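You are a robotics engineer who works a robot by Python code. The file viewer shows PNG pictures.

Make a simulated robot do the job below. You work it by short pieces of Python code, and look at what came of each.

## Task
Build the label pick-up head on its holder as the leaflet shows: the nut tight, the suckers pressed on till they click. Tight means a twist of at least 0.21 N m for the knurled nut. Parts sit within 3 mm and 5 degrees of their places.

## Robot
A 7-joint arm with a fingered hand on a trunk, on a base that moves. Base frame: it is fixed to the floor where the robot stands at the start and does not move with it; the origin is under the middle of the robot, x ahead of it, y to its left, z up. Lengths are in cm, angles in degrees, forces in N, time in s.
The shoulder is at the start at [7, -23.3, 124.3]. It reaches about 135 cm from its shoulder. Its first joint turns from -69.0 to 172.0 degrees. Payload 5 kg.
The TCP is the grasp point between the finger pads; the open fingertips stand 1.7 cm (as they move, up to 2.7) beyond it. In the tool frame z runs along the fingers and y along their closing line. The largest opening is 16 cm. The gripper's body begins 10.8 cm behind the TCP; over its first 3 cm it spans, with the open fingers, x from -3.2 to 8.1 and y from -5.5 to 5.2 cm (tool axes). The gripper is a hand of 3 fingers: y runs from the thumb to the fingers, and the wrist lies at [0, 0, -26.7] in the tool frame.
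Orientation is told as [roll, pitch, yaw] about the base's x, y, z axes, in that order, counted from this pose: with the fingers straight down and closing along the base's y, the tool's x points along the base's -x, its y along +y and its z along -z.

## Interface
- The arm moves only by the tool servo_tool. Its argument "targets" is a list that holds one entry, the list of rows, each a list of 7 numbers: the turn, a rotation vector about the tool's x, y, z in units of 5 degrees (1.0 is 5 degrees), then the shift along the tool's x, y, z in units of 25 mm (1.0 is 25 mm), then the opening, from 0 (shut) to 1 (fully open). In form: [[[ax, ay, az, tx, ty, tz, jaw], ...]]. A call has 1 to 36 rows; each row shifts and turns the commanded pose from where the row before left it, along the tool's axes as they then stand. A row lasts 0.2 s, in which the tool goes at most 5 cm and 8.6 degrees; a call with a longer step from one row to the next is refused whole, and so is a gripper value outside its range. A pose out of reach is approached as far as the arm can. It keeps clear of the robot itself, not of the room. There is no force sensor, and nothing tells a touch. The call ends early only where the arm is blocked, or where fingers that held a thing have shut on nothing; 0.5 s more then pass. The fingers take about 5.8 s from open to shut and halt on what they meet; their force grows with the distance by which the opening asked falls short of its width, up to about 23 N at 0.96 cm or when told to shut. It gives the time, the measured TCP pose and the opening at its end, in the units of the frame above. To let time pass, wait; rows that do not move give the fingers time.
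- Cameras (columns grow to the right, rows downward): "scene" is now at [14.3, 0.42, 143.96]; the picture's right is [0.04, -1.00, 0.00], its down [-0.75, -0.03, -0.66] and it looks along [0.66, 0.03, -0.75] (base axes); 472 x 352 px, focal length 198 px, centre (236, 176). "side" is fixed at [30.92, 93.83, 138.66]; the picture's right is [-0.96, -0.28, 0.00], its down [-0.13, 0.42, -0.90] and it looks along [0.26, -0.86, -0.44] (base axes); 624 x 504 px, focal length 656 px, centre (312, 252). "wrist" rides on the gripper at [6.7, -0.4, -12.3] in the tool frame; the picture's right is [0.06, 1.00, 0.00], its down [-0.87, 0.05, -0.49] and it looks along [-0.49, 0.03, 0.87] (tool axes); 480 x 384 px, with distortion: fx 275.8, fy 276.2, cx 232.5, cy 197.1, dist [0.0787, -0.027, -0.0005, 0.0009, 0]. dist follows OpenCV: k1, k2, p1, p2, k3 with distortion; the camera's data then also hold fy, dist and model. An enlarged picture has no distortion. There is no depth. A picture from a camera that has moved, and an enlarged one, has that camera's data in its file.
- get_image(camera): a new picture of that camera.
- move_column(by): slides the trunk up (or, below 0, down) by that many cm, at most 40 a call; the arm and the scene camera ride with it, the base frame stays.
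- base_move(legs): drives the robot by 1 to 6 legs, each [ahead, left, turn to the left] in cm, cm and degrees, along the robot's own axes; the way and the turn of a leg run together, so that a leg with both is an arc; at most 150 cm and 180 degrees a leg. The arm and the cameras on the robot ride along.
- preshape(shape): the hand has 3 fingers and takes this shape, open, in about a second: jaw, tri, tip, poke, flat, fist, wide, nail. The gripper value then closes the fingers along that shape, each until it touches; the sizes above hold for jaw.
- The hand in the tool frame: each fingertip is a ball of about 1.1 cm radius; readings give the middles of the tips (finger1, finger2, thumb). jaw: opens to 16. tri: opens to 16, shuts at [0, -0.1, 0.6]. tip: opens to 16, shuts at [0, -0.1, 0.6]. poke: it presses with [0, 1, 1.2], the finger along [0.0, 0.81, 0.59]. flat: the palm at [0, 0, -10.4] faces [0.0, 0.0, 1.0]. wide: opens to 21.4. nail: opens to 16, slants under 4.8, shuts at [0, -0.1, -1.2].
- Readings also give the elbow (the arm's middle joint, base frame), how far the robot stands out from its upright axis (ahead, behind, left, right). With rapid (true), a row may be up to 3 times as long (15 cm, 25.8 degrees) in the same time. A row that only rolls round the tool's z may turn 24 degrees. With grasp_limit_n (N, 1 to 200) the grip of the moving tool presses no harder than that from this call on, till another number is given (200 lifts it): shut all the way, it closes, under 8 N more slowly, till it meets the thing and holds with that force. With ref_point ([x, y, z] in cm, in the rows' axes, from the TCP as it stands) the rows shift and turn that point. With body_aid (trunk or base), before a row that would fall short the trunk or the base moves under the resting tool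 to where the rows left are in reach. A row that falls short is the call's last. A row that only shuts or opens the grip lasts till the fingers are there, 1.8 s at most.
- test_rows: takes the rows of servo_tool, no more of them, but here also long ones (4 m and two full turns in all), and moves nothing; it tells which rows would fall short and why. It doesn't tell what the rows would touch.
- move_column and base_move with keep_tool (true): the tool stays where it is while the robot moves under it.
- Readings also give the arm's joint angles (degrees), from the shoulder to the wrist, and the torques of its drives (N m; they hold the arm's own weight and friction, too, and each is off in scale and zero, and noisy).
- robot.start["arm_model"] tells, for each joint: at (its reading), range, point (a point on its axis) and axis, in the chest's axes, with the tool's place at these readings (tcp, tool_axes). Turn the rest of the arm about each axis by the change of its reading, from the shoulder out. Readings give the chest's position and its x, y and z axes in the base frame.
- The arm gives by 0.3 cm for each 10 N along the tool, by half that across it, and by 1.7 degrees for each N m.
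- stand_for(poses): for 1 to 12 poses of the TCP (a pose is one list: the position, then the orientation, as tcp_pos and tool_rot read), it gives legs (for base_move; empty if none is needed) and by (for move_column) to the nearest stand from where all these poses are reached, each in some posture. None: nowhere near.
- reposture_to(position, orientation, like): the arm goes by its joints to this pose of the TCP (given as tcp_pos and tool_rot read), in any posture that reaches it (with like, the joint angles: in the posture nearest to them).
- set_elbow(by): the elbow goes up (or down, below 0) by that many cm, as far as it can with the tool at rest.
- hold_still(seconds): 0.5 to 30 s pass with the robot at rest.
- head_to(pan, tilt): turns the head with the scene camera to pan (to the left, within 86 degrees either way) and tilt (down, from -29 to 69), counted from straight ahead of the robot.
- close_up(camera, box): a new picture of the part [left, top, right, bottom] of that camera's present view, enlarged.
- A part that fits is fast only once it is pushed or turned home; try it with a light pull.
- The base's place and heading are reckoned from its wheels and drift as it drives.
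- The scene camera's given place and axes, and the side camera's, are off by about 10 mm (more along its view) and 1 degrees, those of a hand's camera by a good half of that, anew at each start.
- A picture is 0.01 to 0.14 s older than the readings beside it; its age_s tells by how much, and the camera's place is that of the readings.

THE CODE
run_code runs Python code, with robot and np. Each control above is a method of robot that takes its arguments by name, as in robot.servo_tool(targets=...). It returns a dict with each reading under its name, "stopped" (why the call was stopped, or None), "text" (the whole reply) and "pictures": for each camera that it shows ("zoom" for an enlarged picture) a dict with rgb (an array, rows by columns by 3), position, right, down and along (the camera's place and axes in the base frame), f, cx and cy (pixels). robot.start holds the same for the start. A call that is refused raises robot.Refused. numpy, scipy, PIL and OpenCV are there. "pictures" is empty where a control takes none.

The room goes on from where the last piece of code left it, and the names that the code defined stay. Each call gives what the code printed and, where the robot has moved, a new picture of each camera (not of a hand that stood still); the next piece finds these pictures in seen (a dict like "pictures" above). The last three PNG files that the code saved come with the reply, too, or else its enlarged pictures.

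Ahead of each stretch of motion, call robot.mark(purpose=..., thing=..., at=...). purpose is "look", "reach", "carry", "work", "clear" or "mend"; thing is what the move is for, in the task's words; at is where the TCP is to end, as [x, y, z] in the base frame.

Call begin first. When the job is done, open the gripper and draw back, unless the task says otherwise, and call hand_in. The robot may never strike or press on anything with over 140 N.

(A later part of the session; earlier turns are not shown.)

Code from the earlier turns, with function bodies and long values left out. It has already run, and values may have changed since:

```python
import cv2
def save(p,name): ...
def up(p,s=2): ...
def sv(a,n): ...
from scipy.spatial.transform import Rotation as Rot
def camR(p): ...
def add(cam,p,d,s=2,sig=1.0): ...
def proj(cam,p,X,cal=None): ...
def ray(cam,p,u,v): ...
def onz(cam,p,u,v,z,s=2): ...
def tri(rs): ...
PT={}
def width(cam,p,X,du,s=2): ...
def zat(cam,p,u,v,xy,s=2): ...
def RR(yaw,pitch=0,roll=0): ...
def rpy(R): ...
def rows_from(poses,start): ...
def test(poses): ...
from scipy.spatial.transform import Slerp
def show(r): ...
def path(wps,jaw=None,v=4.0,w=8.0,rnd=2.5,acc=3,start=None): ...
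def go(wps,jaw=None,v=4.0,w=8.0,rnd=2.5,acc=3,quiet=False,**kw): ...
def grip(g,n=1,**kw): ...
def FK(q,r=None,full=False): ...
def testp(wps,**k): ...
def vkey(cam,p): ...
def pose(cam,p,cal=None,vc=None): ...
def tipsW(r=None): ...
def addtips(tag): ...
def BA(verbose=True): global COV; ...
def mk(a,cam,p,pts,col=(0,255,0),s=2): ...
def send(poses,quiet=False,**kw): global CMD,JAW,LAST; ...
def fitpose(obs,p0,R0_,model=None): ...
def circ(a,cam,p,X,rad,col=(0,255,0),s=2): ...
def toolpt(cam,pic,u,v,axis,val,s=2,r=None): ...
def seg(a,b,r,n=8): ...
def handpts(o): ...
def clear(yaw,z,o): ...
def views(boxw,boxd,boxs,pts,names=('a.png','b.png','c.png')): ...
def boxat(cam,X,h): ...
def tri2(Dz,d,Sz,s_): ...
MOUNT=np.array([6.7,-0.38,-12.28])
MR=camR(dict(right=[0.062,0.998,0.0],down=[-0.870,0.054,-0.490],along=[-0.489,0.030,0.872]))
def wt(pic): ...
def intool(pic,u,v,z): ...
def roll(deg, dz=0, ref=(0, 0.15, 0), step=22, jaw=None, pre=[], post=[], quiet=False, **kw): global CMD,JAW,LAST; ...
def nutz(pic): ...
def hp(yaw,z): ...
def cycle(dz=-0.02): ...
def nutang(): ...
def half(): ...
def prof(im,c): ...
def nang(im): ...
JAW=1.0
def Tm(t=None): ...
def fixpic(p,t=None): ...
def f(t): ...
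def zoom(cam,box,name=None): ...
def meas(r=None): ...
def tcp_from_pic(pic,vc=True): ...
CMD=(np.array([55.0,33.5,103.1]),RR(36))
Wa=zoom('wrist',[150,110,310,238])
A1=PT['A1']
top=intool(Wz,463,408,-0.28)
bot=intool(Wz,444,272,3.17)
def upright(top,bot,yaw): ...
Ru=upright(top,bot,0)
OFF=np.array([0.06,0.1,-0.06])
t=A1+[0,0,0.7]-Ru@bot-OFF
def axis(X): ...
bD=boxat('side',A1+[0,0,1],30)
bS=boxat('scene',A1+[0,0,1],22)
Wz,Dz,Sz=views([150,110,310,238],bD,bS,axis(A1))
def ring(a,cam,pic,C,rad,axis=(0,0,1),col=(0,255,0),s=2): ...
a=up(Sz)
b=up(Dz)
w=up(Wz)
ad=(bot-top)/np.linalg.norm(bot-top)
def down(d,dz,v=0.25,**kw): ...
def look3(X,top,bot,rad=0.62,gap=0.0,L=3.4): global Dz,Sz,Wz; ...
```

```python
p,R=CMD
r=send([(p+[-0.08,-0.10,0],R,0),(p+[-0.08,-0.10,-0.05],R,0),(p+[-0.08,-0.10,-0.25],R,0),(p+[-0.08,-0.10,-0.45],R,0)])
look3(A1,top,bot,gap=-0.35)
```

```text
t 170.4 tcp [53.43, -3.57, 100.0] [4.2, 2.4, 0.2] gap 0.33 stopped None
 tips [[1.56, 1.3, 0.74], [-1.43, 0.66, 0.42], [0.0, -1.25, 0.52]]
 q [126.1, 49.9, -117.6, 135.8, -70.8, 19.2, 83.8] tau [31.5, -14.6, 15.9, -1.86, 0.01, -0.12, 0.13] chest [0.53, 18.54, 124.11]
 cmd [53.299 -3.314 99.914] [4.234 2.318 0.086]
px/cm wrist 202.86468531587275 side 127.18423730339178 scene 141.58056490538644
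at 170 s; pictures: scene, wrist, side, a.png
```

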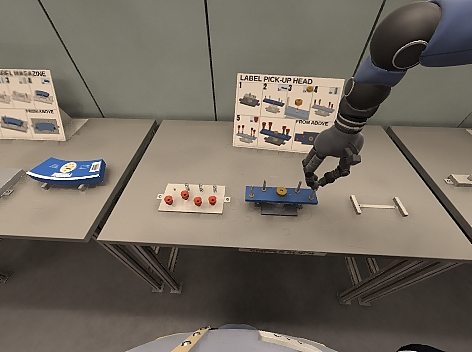

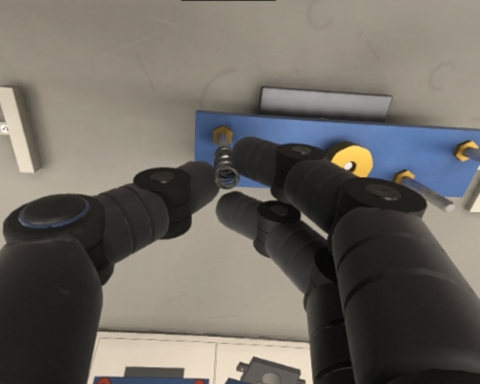

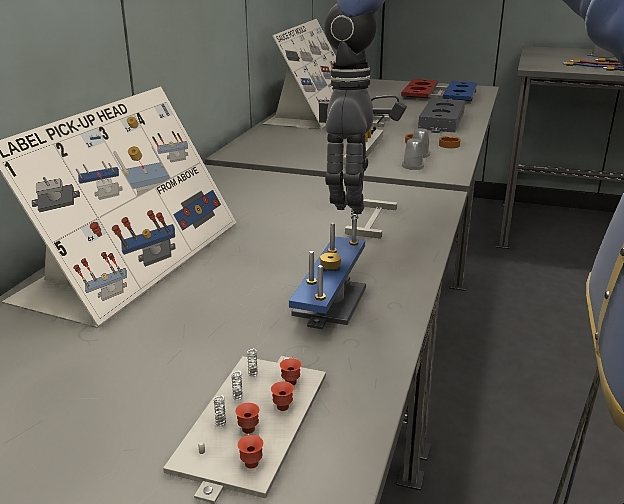

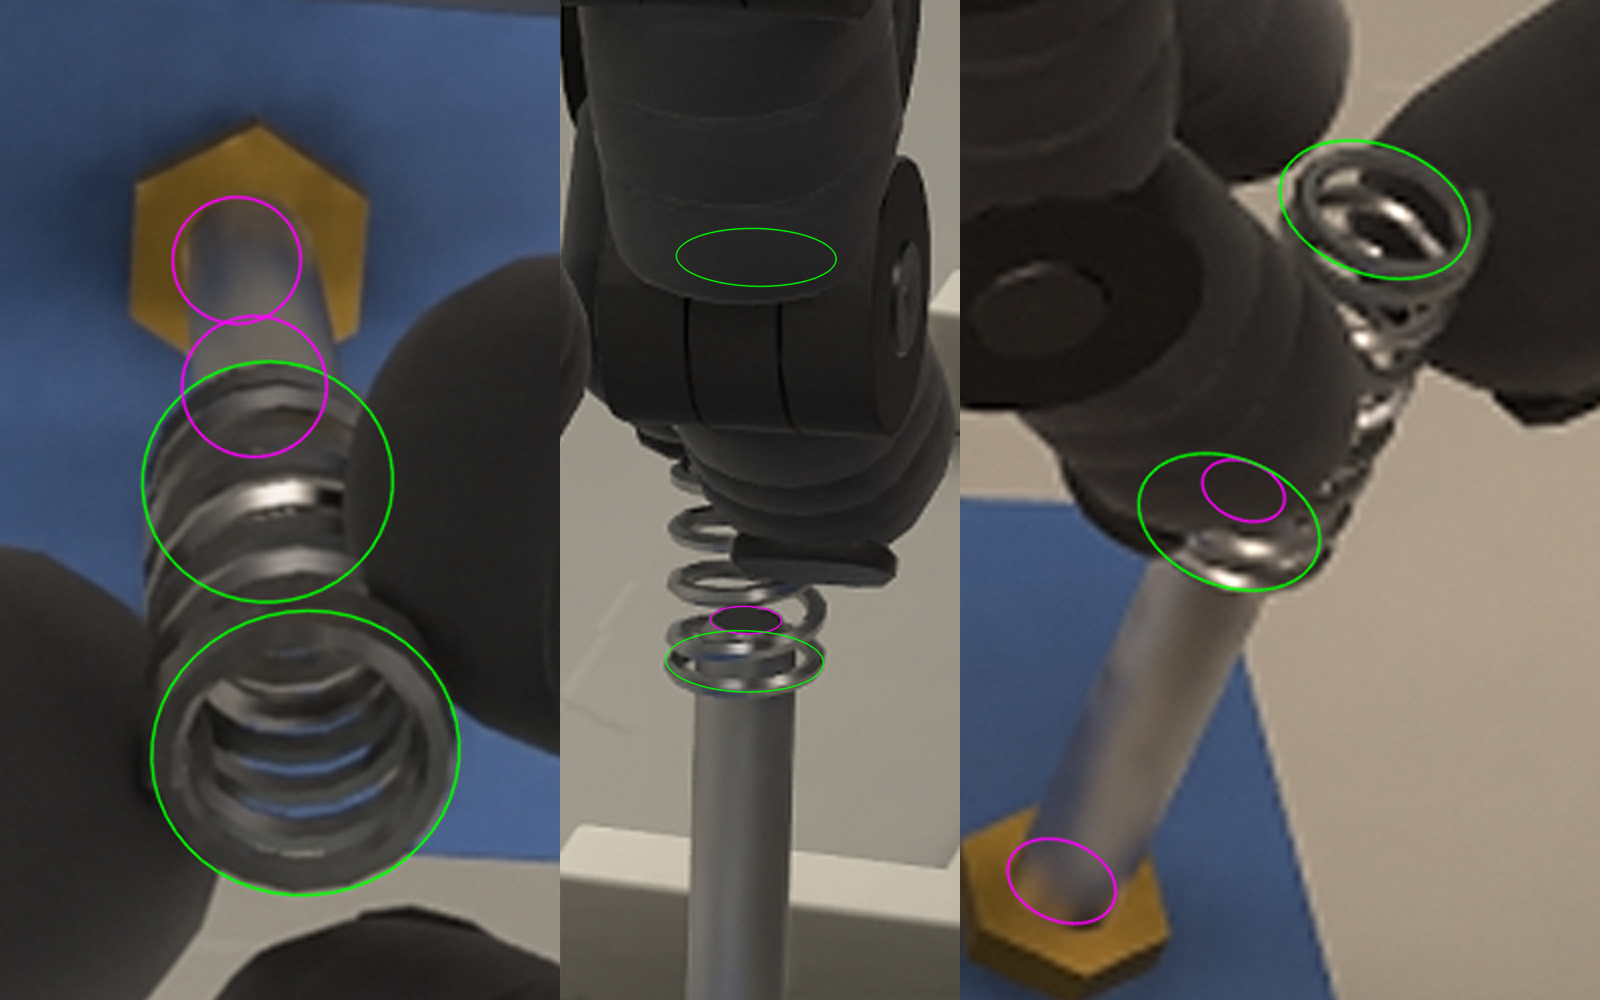

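```python
print('offset',A1+[0,0,-0.37]-(CMD[0]+CMD[1]@bot))
r=go([(CMD[0]+[0,0,-1.8],CMD[1])],v=0.45,acc=1)
robot.mark(purpose='clear',thing='spring',at=list(CMD[0]+[0,0,4]))
r=grip(0.13)
Wz,Dz,Sz=views([150,110,310,238],boxat('side',A1-[0,0,1],40),boxat('scene',A1-[0,0,1],25),[])
```

```text
offset [0.01 0.34 0.17]
t 171.7 tcp [53.34, -3.46, 98.14] [4.2, 2.4, 0.2] gap 0.33 stopped None
 tips [[1.45, 1.34, 0.67], [-1.43, 0.66, 0.42], [0.0, -1.25, 0.52]]
 q [124.8, 49.6, -118.7, 136.1, -69.7, 17.1, 83.9] tau [32.42, -14.75, 15.78, -0.86, -0.11, -0.05, 0.15] chest [0.48, 18.59, 124.15]
 cmd [53.299 -3.314 98.114] [4.234 2.318 0.086]
t 172.9 tcp [53.34, -3.48, 98.15] [4.2, 2.4, 0.2] gap 2.07 stopped None
 tips [[1.54, 2.09, 0.6], [-1.49, 1.98, 0.61], [0.01, -2.26, 0.42]]
 q [124.8, 49.6, -118.7, 136.1, -69.7, 17.0, 83.9] tau [31.92, -14.25, 16.22, -1.52, 0.01, 0.04, 0.09] chest [0.47, 18.58, 124.15]
 cmd [53.299 -3.314 98.114] [4.234 2.318 0.086]
at 173 s; pictures: scene, wrist, side, a.png, b.png, c.png
```

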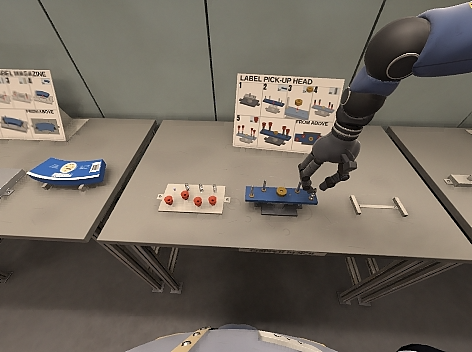

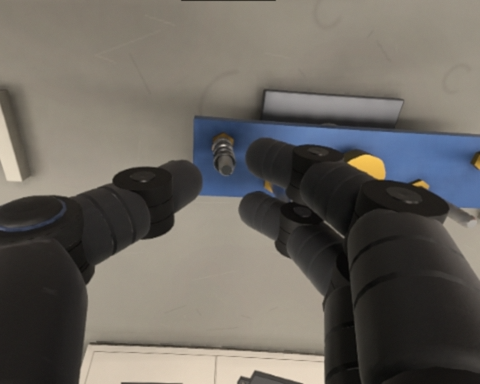

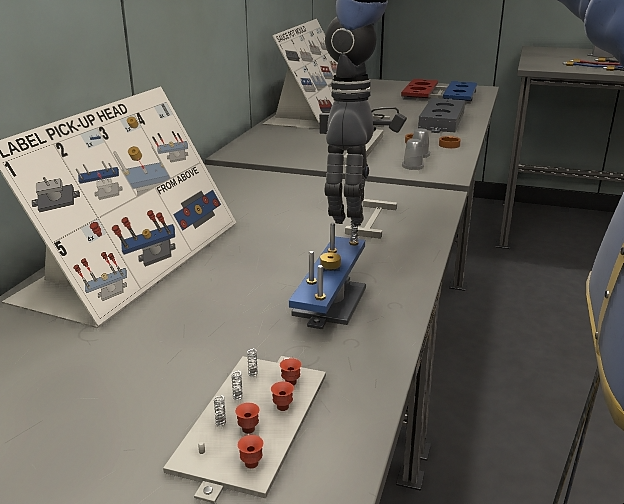

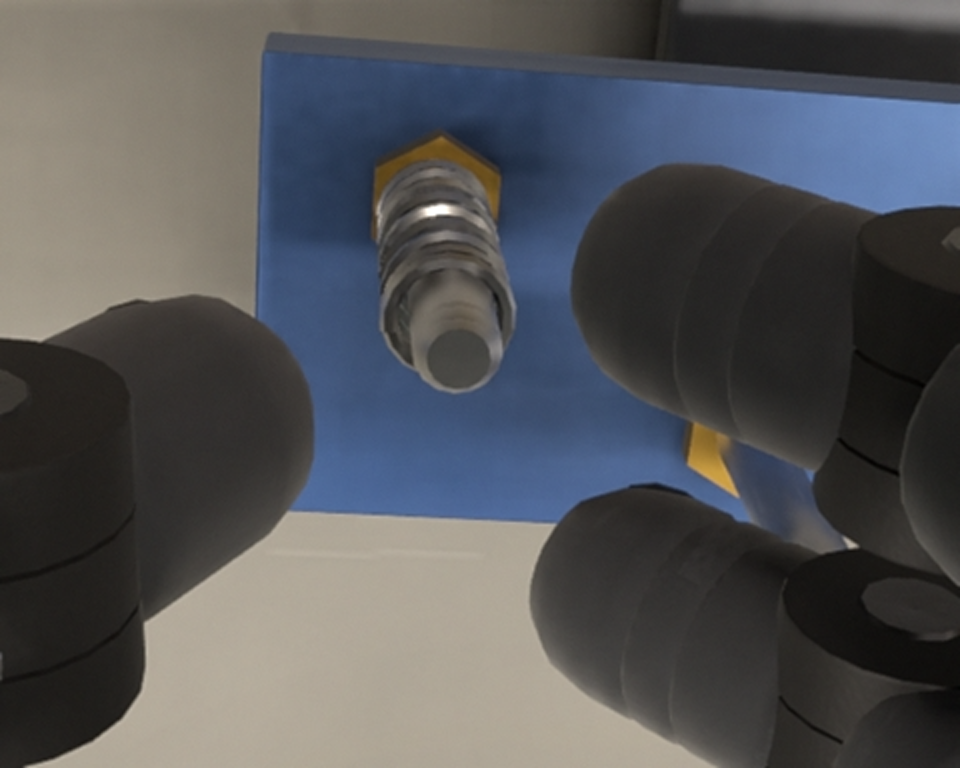

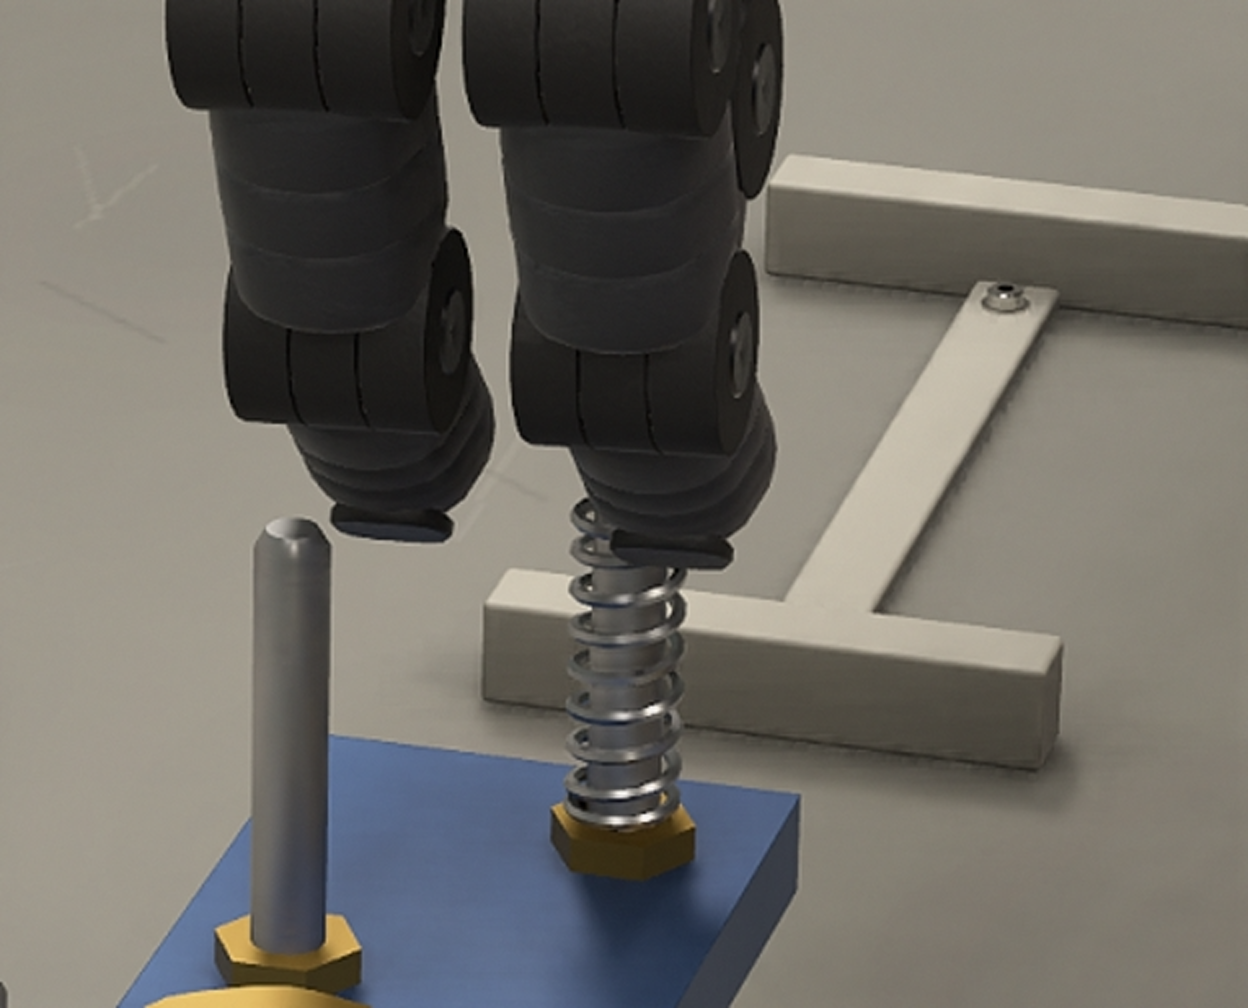

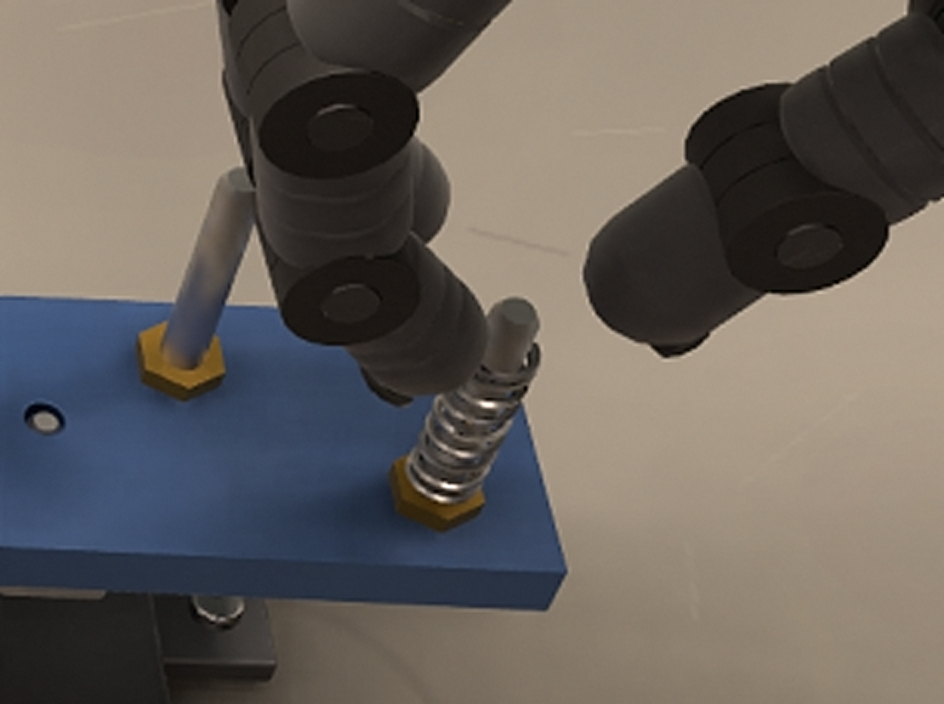

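```python
Rs_=RR(0,2.0,3.8)
GP=np.array([0.79,0.0,0.6])
def reach_spring(k):
    X=PT[k];g=X-[0,0,0.8]-Rs_@GP-[0.0,0.08,-0.05]
    p=CMD[0]
    robot.mark(purpose='reach',thing='spring',at=list(g))
    r=go([(p+[0,0,4.5],Rs_),([p[0]*0.4+g[0]*0.6,max(23,(p[1]+g[1])/2),101.8],Rs_),(g+[0,0,5.5],Rs_),(g+[0,0,2.4],Rs_)],jaw=0.13,v=3.5,rnd=2.5)
    global Wz
    Wz=zoom('wrist',[150,110,310,238]);w=up(Wz)
    up_=Rs_.T@[0,0,1.];T=GP+up_*(0.8-2.4)
    ring(w,'wrist',wt(Wz),T,0.62,up_);ring(w,'wrist',wt(Wz),T-3.45*up_,0.62,up_);sv(w,'a.png')
    print('expected top px',2*proj('wrist',wt(Wz),T))
    return T
def pick_spring(T,uv):
    global Wz,Sz
    e=intool(Wz,*uv,T[2])-T;d=Rs_@e;d[2]=0;print('corr',d)
    p=CMD[0];go([(p+d+[0,0,-1],Rs_),(p+d+[0,0,-2.4],Rs_)],v=0.7,acc=1,rnd=0.3,quiet=True)
    Wa=zoom('wrist',[150,110,310,238])
    grip(0.0,n=2)
    return Wa
T=reach_spring('P2')
```

```text
t 177.0 tcp [59.68, 38.76, 92.77] [3.6, 2.0, 0.2] gap 2.12 stopped None
 tips [[1.54, 2.09, 0.6], [-1.56, 2.1, 0.56], [0.01, -2.26, 0.42]]
 q [112.3, 3.1, -109.9, 108.3, -61.4, 16.2, 105.7] tau [45.19, 3.32, 17.93, -1.57, 0.13, -0.21, 0.11] chest [0.7, 18.88, 124.26]
 cmd [59.553 38.772 92.651] [3.8 2.  0. ]
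expected top px [434.226 301.824]
at 177 s; pictures: scene, wrist, side, a.png
```

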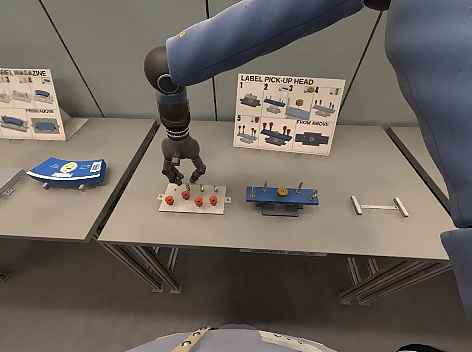

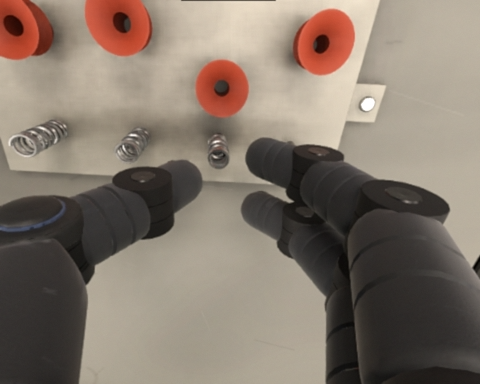

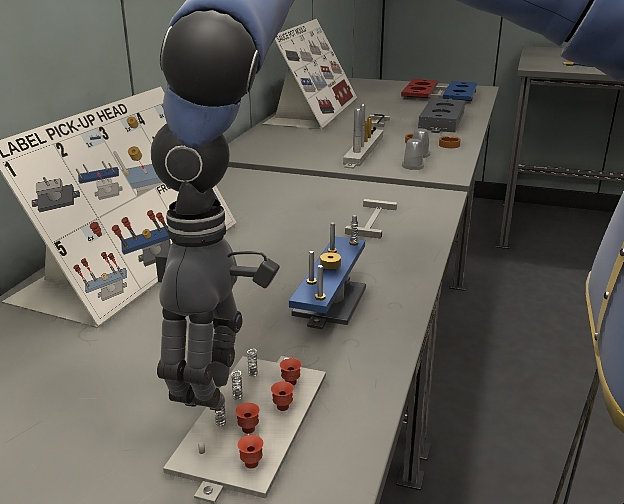

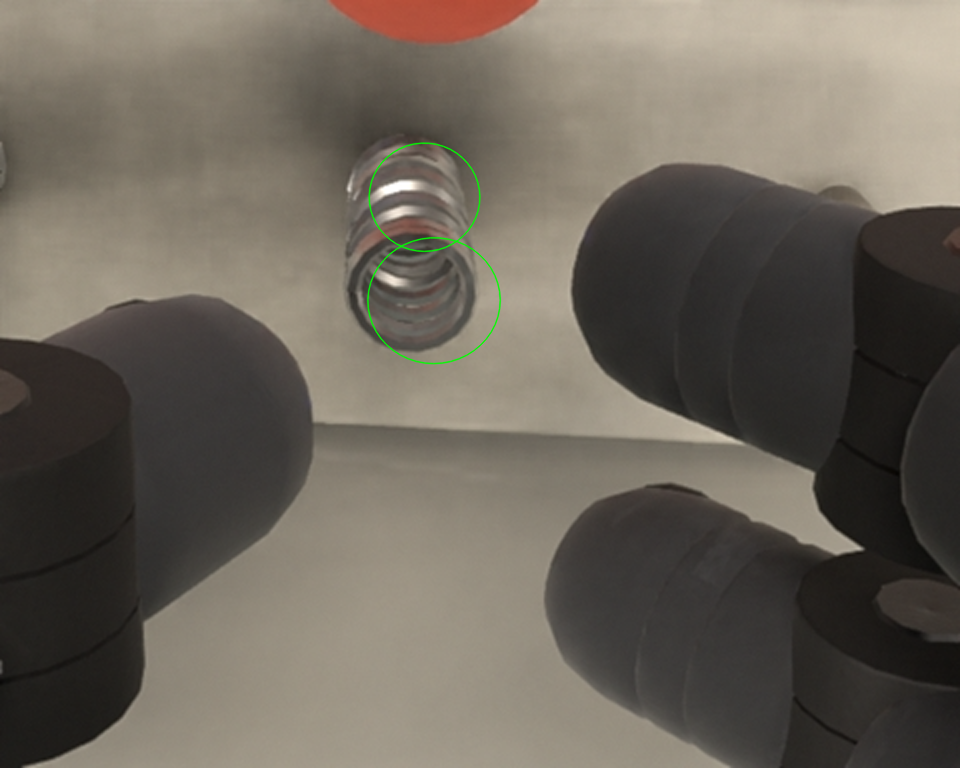

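```python
def lift_spring(Wa,k):
    global Wz
    X=PT[k];robot.mark(purpose='carry',thing='spring',at=[X[0]+0.8,X[1],98.2])
    go([(CMD[0]+[0,0,2.4],Rs_)],v=0.7,acc=2)
    Wz=zoom('wrist',[150,110,310,238]);w=up(Wz);up_=Rs_.T@[0,0,1.];T=GP+up_*0.8
    for Y in (T,T-3.45*up_): ring(w,'wrist',wt(Wz),Y,0.62,up_);print(2*proj('wrist',wt(Wz),Y))
    sv(w,'a.png');sv(up(Wa),'b.png')
Wa=pick_spring(T,(413,294));lift_spring(Wa,'B1')
```

```text
corr [-0.065 -0.201  0.   ]
t 179.9 tcp [59.53, 38.46, 90.19] [3.7, 2.0, 0.2] gap 0.3 stopped None
 tips [[1.43, 1.29, 0.73], [-1.52, 0.63, 0.52], [0.03, -1.23, 0.42]]
 q [111.1, 2.9, -111.3, 108.7, -60.2, 14.4, 105.9] tau [44.61, 1.89, 18.06, -1.67, 0.17, -0.06, 0.1] chest [0.66, 18.91, 124.18]
 cmd [59.488 38.571 90.251] [3.8 2.  0. ]
t 181.4 tcp [59.51, 38.32, 92.59] [3.7, 2.0, 0.2] gap 0.14 stopped None
 tips [[1.43, 1.29, 0.73], [-1.5, 0.92, 0.45], [-0.03, -1.3, 0.52]]
 q [112.5, 3.6, -109.9, 108.9, -61.3, 16.1, 105.9] tau [44.58, 2.66, 17.98, -2.15, -0.03, 0.01, 0.11] chest [0.66, 18.9, 124.18]
 cmd [59.488 38.571 92.651] [3.8 2.  0. ]
[443.468 401.86 ]
[430.932 266.169]
at 181 s; pictures: scene, wrist, side, a.png, b.png
```

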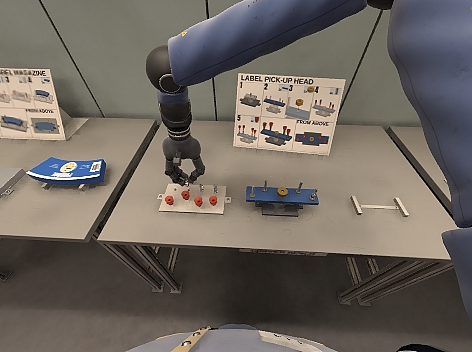

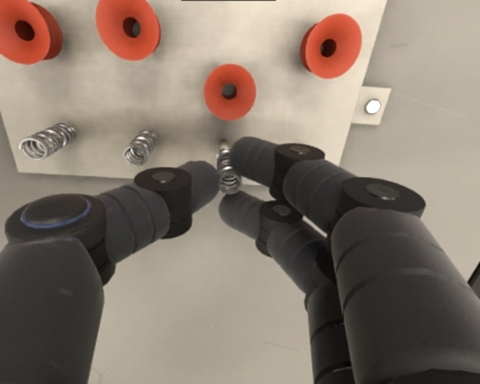

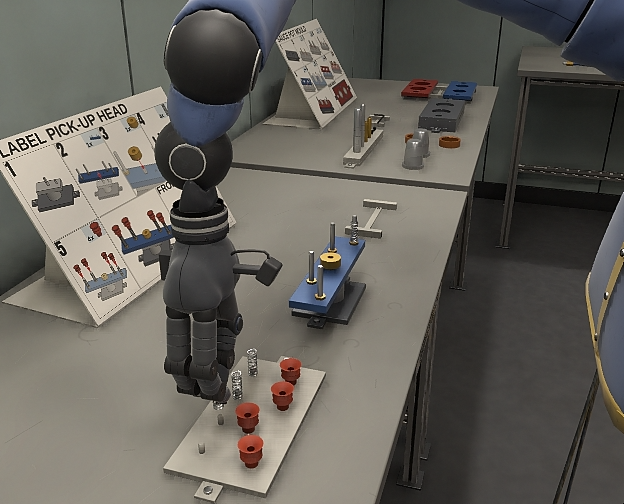

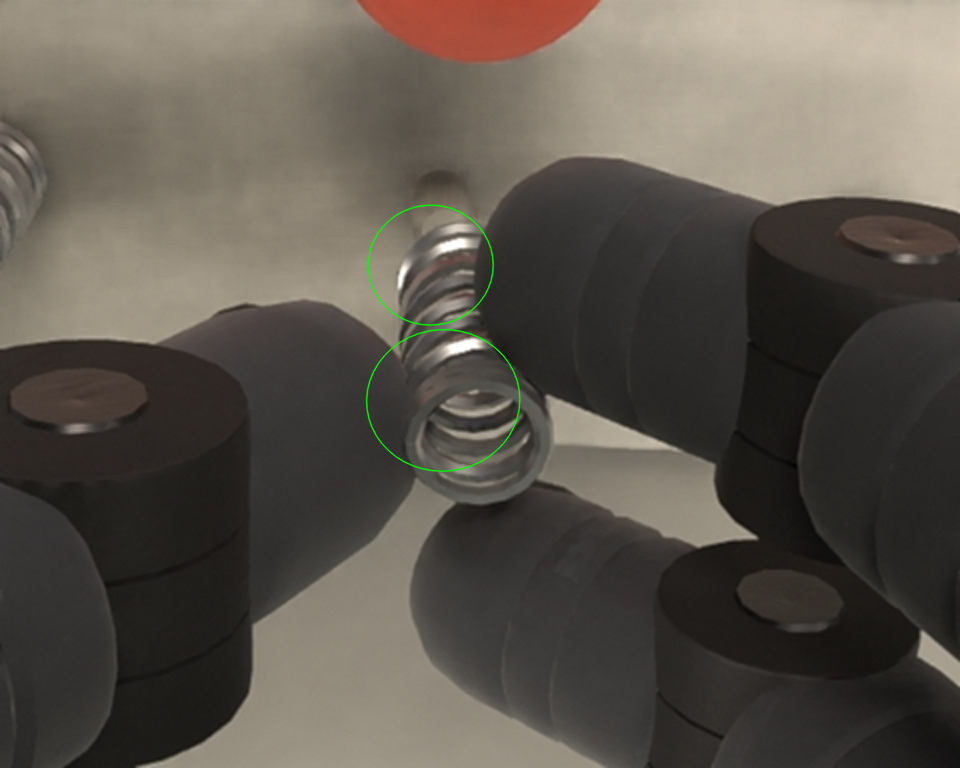

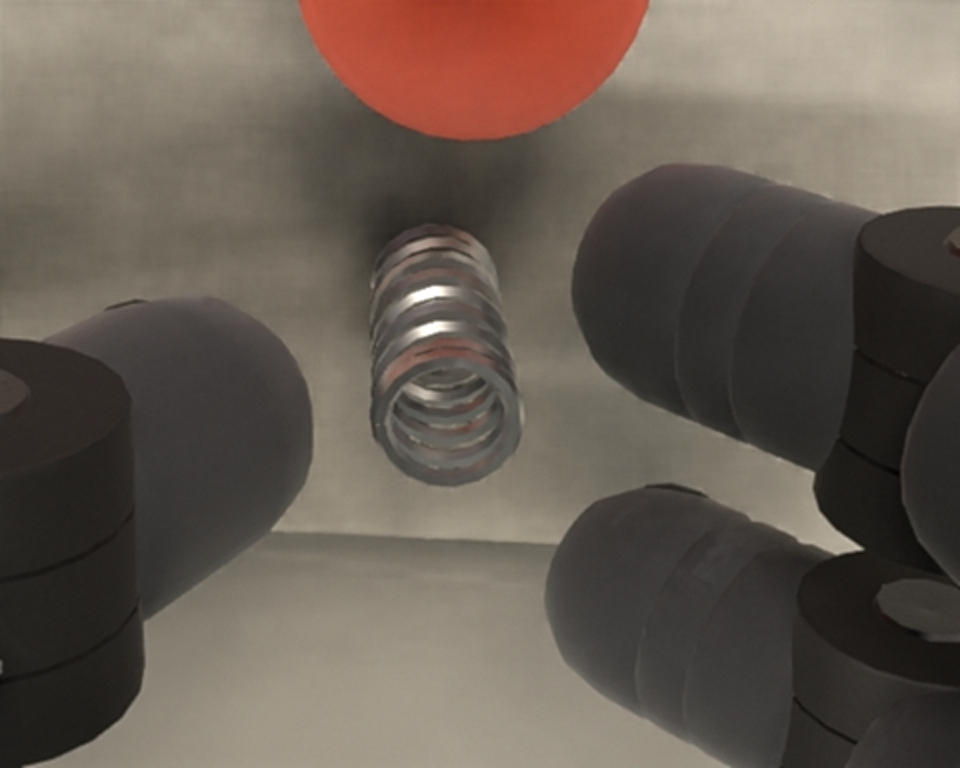

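```python
def inhand(tuv,buv):
    global top,bot
    top=intool(Wz,*tuv,-0.2);bot=intool(Wz,*buv,3.25);print(top,bot,rpy(upright(top,bot,0)))
inhand((478,436),(461,283))
Wz=zoom('wrist',[150,110,310,238]);w=up(Wz)
for Y in (top,bot): ring(w,'wrist',wt(Wz),Y,0.62,bot-top)
sv(w,'a.png')
```

```text
[ 0.531  0.349 -0.2  ] [0.537 0.132 3.25 ] [ 3.609 -0.104 -0.003]
at 181 s; pictures: a.png
```

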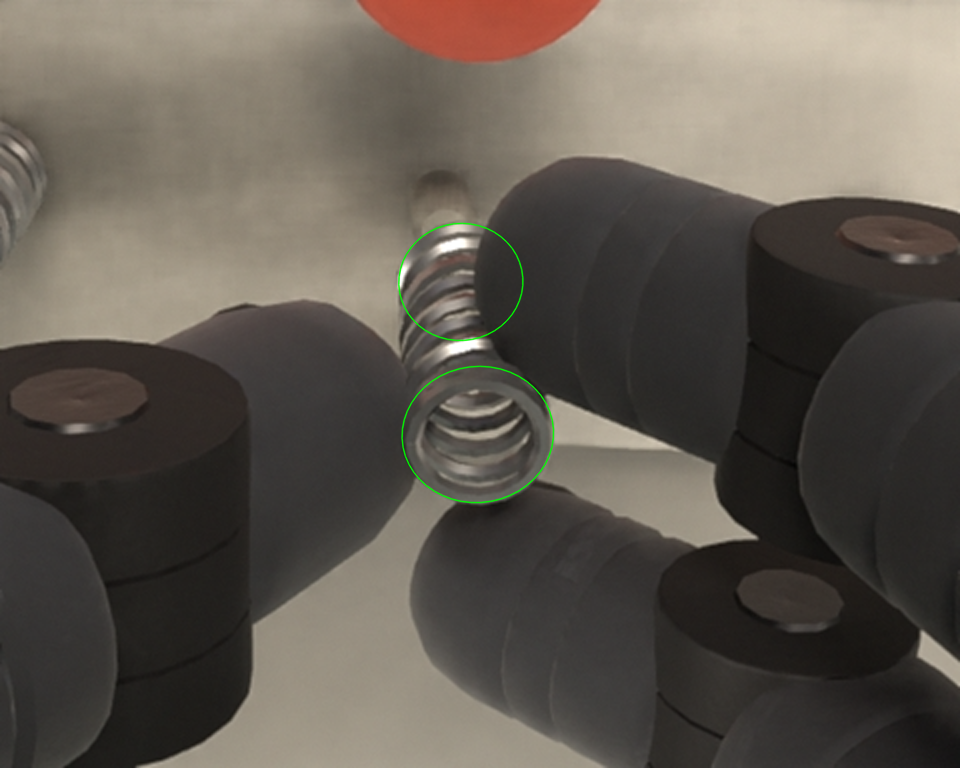

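```python
LAST=robot.hold_still(seconds=1.0);show(LAST)
Wz=zoom('wrist',[150,110,310,238]);w=up(Wz)
for Y in (top,bot): ring(w,'wrist',wt(Wz),Y,0.62,bot-top)
sv(w,'a.png')
```

```text
t 182.4 tcp [59.5, 38.33, 92.58] [3.7, 2.0, 0.2] gap 0.14 stopped None
 tips [[1.43, 1.29, 0.73], [-1.5, 0.92, 0.45], [-0.03, -1.3, 0.52]]
 q [112.5, 3.5, -109.9, 108.9, -61.3, 16.2, 105.9] tau [44.29, 2.84, 18.24, -2.25, -0.02, -0.07, 0.13] chest [0.67, 18.91, 124.18]
at 182 s; pictures: scene, wrist, side, a.png
```

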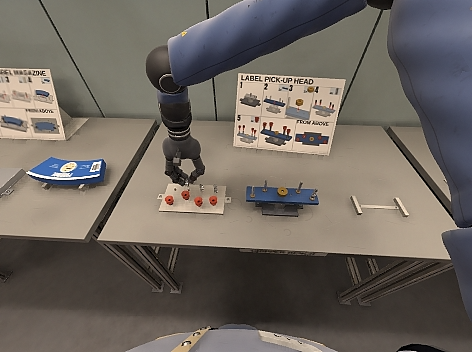

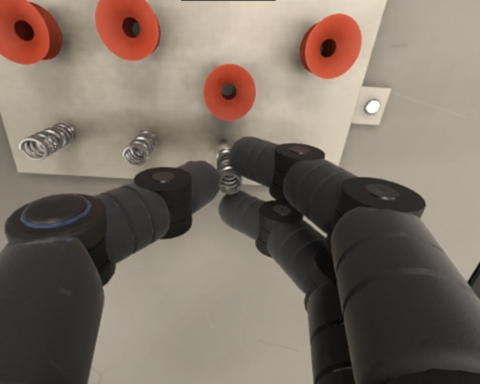

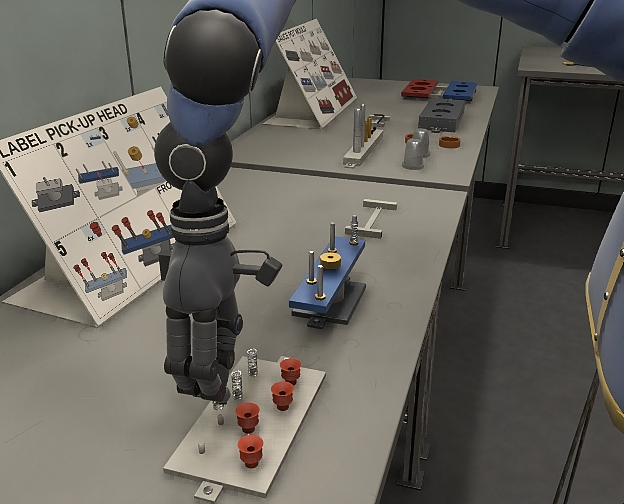

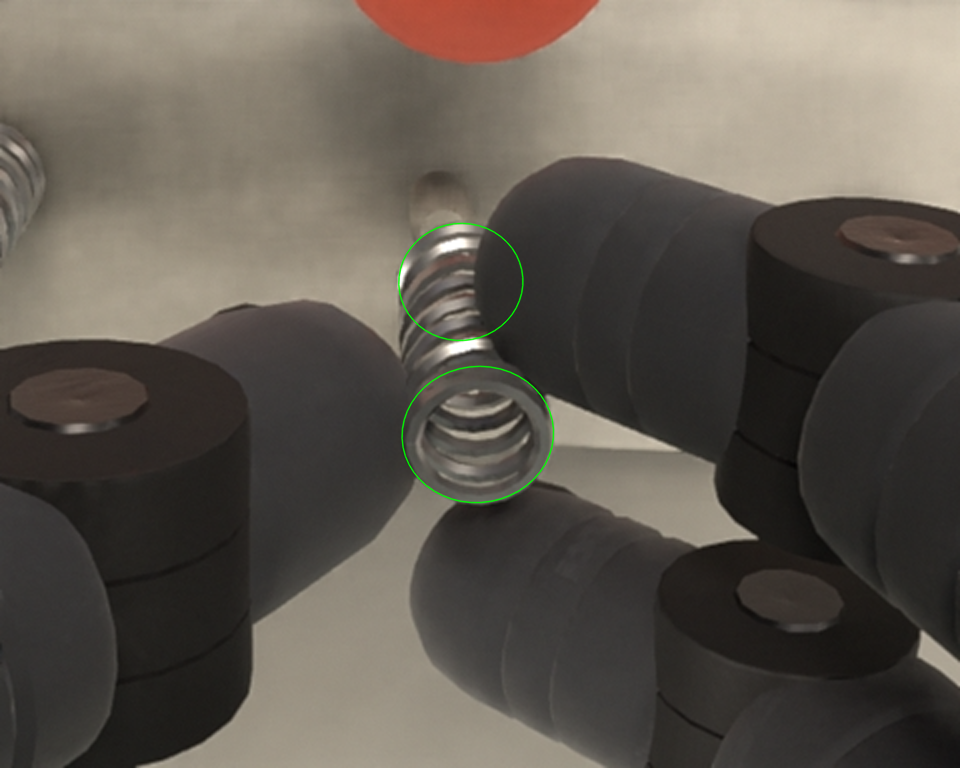

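```python
OFF=np.array([0.03,0.32,0.15])
def carry_to(k,Ru,gap=0.35,zc=104.3,v=3):
    X=PT[k];t=X+[0,0,gap]-Ru@bot-OFF;p,R=CMD
    sl=Slerp([0,1],Rot.from_matrix([R,Ru]))
    up1=p+[0,0,4]+np.r_[(t-p)[:2]*0.03,0]
    wps=[(up1,sl(.05).as_matrix())]
    if X[1]<14: wps+=[([(p[0]+t[0])/2,min(23,p[1]-6),zc],sl(.6).as_matrix())]
    wps+=[(np.r_[t[:2],zc],Ru),(t+[0,0,0.9],Ru)]
    a=path(wps,v=v,w=6,rnd=3,acc=4)
    a+=[(t+[0,0,h],Ru,JAW) for h in (0.55,0.3,0.12,0)]
    return send(a)
r=carry_to('B1',upright(top,bot,0))
look3(PT['B1'],top,bot,gap=0.35)
```

```text
t 187.7 tcp [55.91, 0.38, 100.75] [3.3, -0.1, 0.2] gap 0.16 stopped None
 tips [[1.43, 1.29, 0.73], [-1.5, 0.92, 0.45], [-0.03, -1.3, 0.52]]
 q [125.7, 44.4, -116.3, 134.0, -69.3, 17.5, 87.3] tau [33.75, -12.45, 16.02, -2.18, 0.03, -0.21, 0.07] chest [0.56, 18.47, 124.08]
 cmd [ 55.695   0.487 100.748] [ 3.609 -0.104 -0.003]
px/cm wrist 201.14055616428874 side 129.0395751710351 scene 137.1368235131036
at 188 s; pictures: scene, wrist, side, a.png
```

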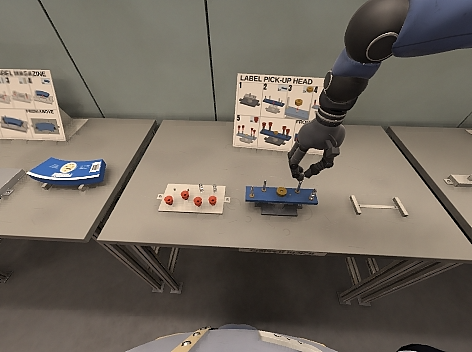

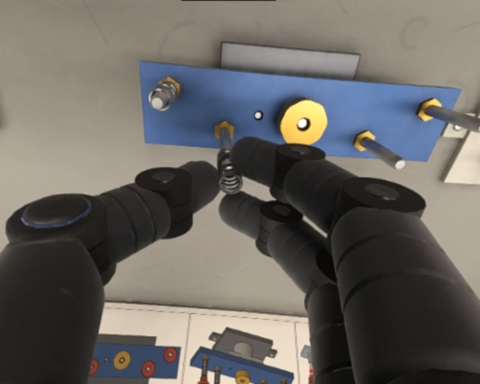

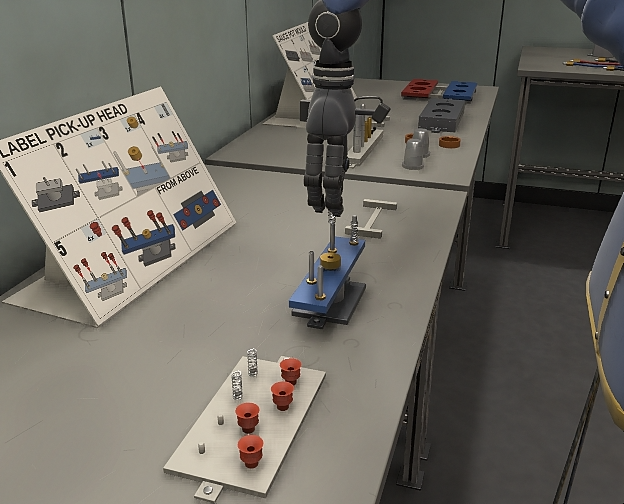

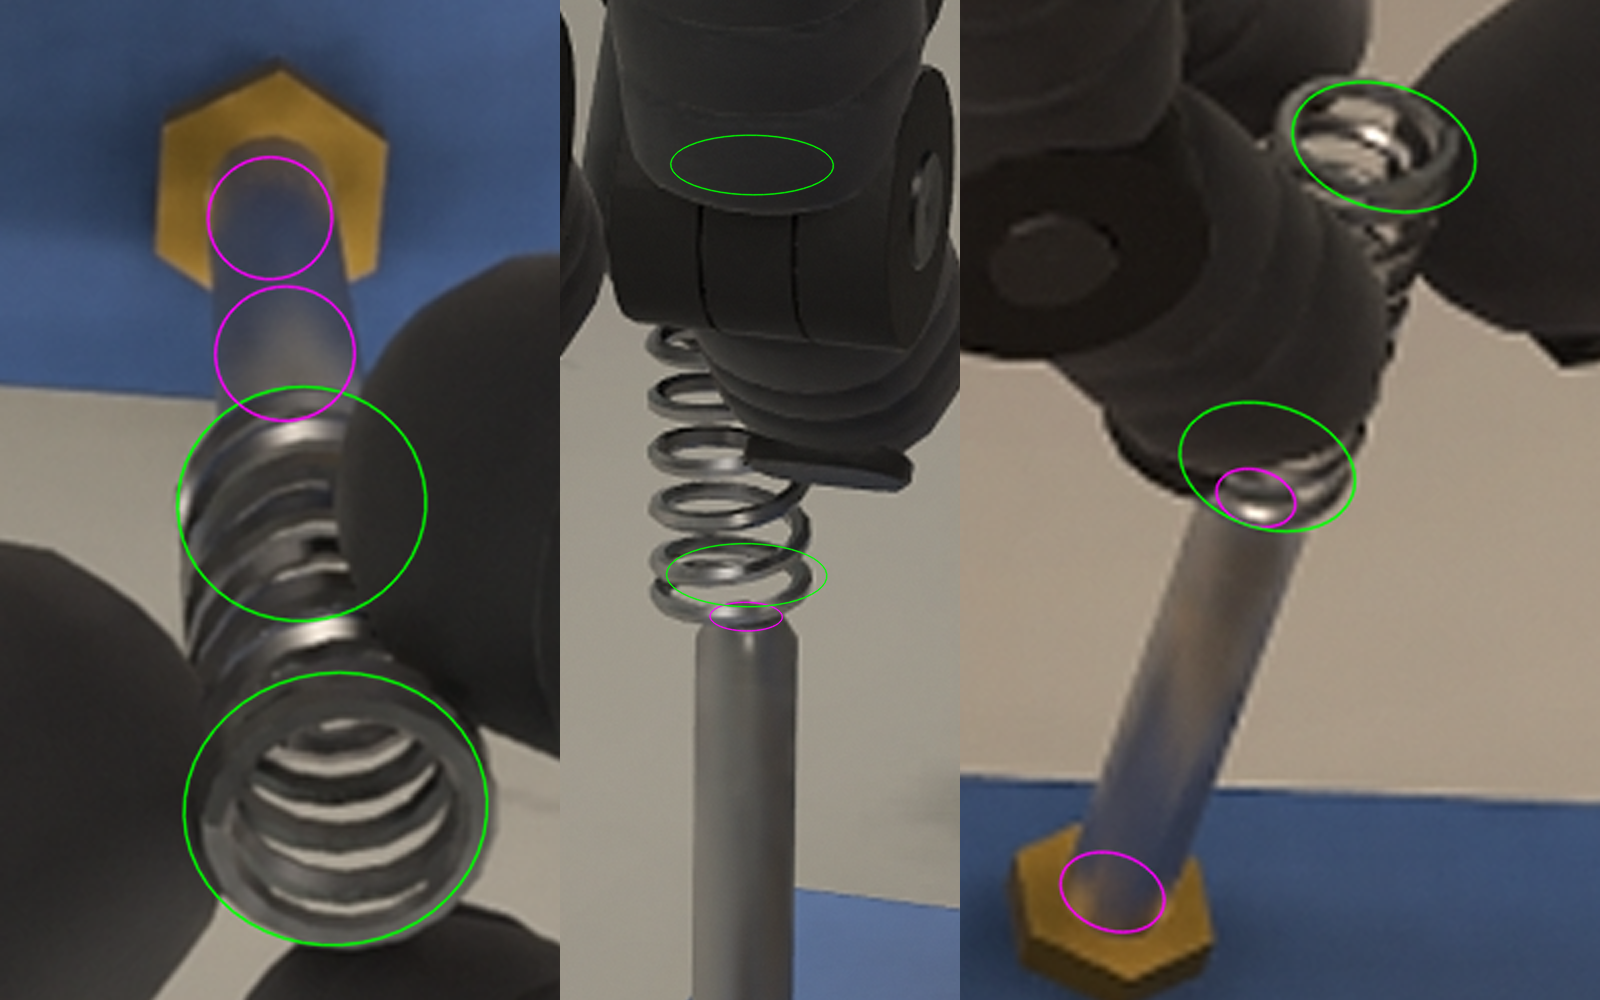

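```python
def ontip(dx,dy,dz):
    p,R=CMD;d=np.array([dx,dy,0.])
    return send([(p+d+[0,0,dz*f],R,JAW) for f in (0,0.12,0.4,0.7,1)])
r=ontip(-0.10,0.0,-0.6)
look3(PT['B1'],top,bot,gap=-0.4)
```

```text
t 188.9 tcp [55.88, 0.26, 100.14] [3.3, -0.1, 0.2] gap 0.16 stopped None
 tips [[1.43, 1.29, 0.73], [-1.5, 0.92, 0.45], [-0.03, -1.3, 0.52]]
 q [125.1, 44.4, -116.4, 134.2, -69.2, 16.8, 87.5] tau [34.42, -12.28, 16.2, -1.9, -0.03, -0.16, 0.06] chest [0.57, 18.46, 124.08]
 cmd [ 55.595   0.487 100.148] [ 3.609 -0.104 -0.003]
px/cm wrist 201.14055616428874 side 129.0395751710351 scene 137.13621303955304
at 189 s; pictures: scene, wrist, side, a.png
```

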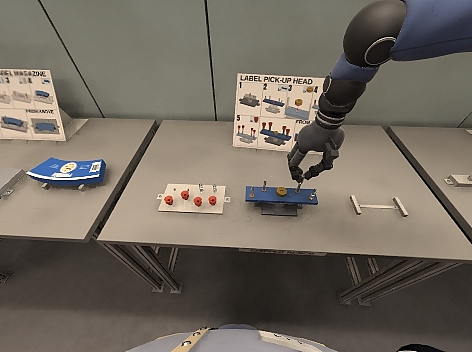

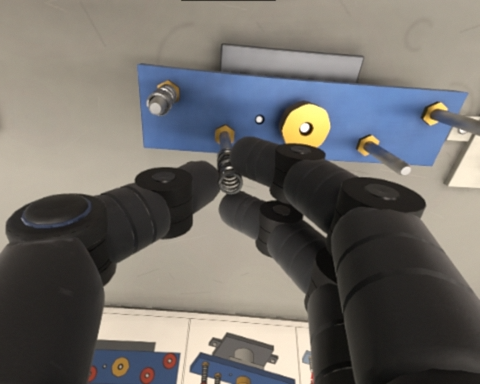

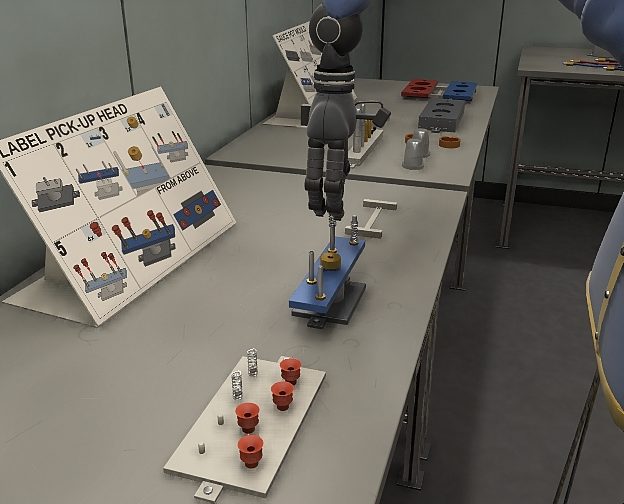

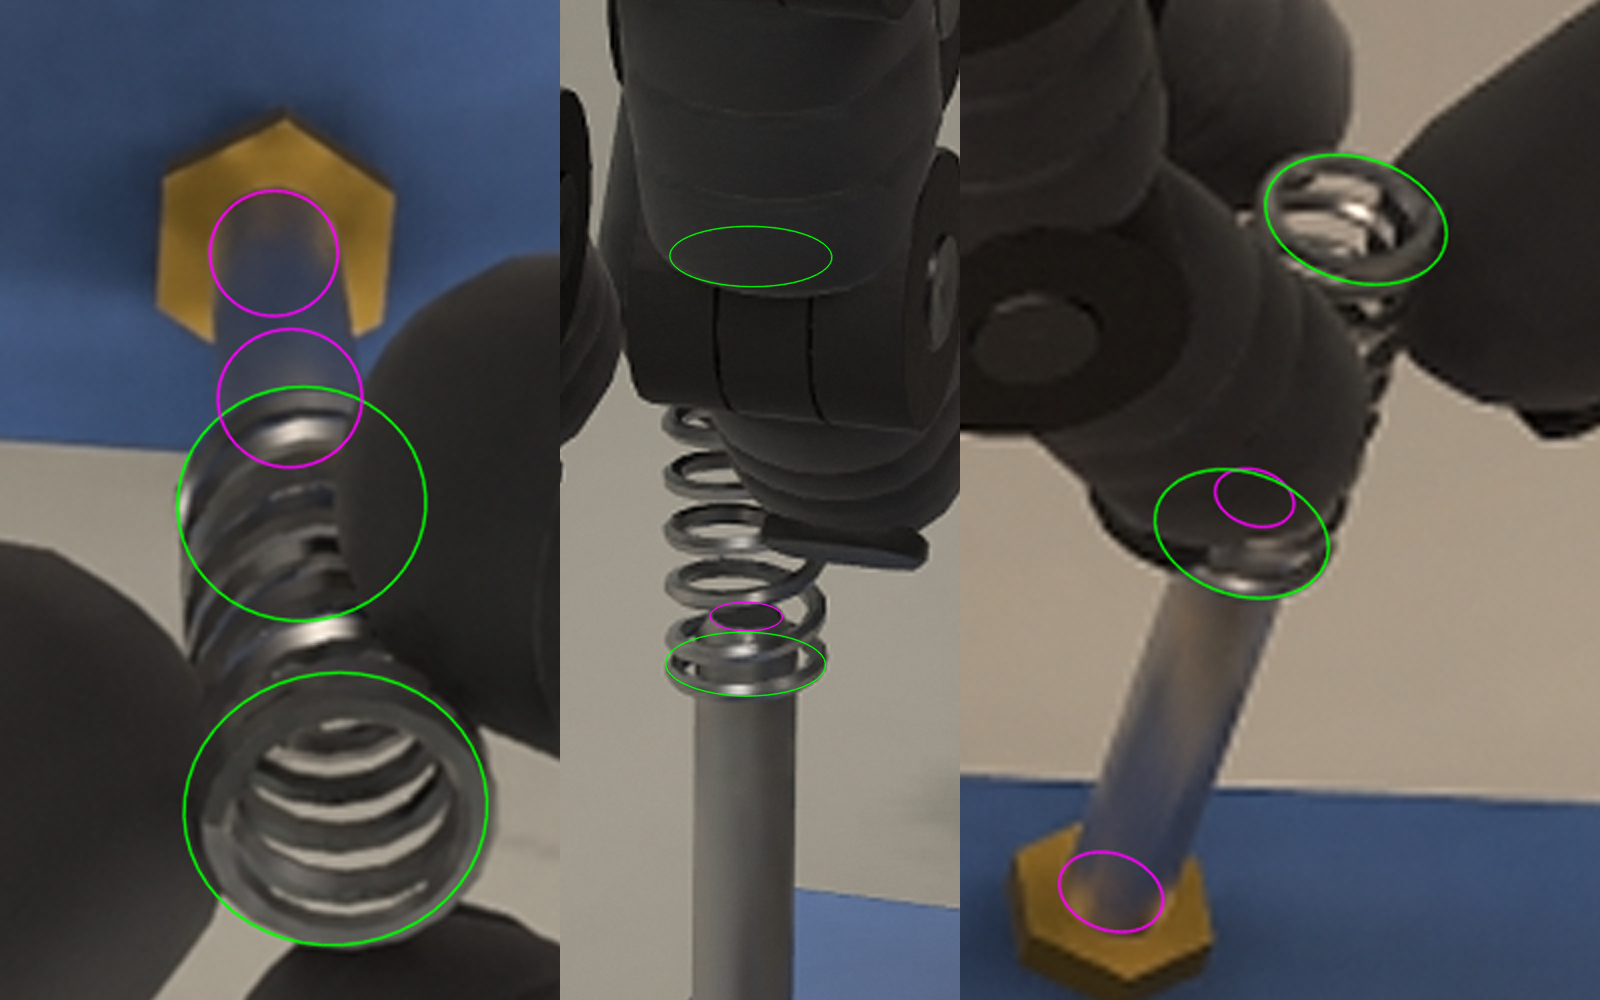

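```python
def drop_spring(k,g):
    print('offset',PT[k]+[0,0,g]-(CMD[0]+CMD[1]@bot))
    go([(CMD[0]+[0,0,-1.75],CMD[1])],v=0.45,acc=1,quiet=True)
    robot.mark(purpose='clear',thing='spring',at=list(CMD[0]+[0,0,4]))
    grip(0.13)
    sv(up(zoom('wrist',[150,110,310,238])),'b.png')
GP=np.array([0.88,0.02,0.6])
def reach_spring(k,off=(0.07,0.26,0.0)):
    X=PT[k];g=X-[0,0,0.8]-Rs_@GP-np.array(off)
    p=CMD[0]
    robot.mark(purpose='reach',thing='spring',at=list(g))
    a=path([(p+[0,0,4.5],Rs_),([p[0]*0.4+g[0]*0.6,max(23,(p[1]+g[1])/2),102],Rs_),(g+[0,0,7.5],Rs_),(g+[0,0,2.8],Rs_)],jaw=0.13,v=3.5,rnd=2.5)
    r=send(a+[(g+[0,0,h],Rs_,0.13) for h in (2.55,2.4)])
    global Wz
    Wz=zoom('wrist',[150,110,310,238]);w=up(Wz)
    up_=Rs_.T@[0,0,1.];T=GP+up_*(0.8-2.4)
    ring(w,'wrist',wt(Wz),T,0.62,up_);ring(w,'wrist',wt(Wz),T-3.45*up_,0.62,up_);sv(w,'a.png')
    print('expected top px',2*proj('wrist',wt(Wz),T))
    return T
drop_spring('B1',-0.4)
T=reach_spring('P3')
```

```text
offset [0.13 0.32 0.  ]
t 191.6 tcp [55.89, 0.29, 98.38] [3.3, -0.1, 0.2] gap 1.95 stopped None
 tips [[1.51, 2.11, 0.57], [-1.52, 2.11, 0.66], [-0.03, -2.21, 0.53]]
 q [124.0, 44.2, -117.7, 134.3, -68.1, 14.8, 87.4] tau [34.51, -12.79, 16.14, -1.42, 0.0, -0.13, 0.13] chest [0.57, 18.46, 124.09]
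 cmd [55.595  0.487 98.398] [ 3.609 -0.104 -0.003]
t 195.4 tcp [59.5, 33.41, 92.64] [3.8, 2.0, 0.4] gap 2.03 stopped None
 tips [[1.51, 2.11, 0.57], [-1.52, 2.11, 0.66], [-0.03, -2.21, 0.53]]
 q [112.8, 8.5, -110.7, 113.1, -61.4, 15.1, 104.6] tau [44.91, 1.25, 18.24, -1.87, 0.09, -0.1, 0.1] chest [0.6, 18.99, 124.1]
 cmd [59.449 33.593 92.599] [3.8 2.  0. ]
expected top px [436.796 292.922]
at 195 s; pictures: scene, wrist, side, b.png, a.png
```

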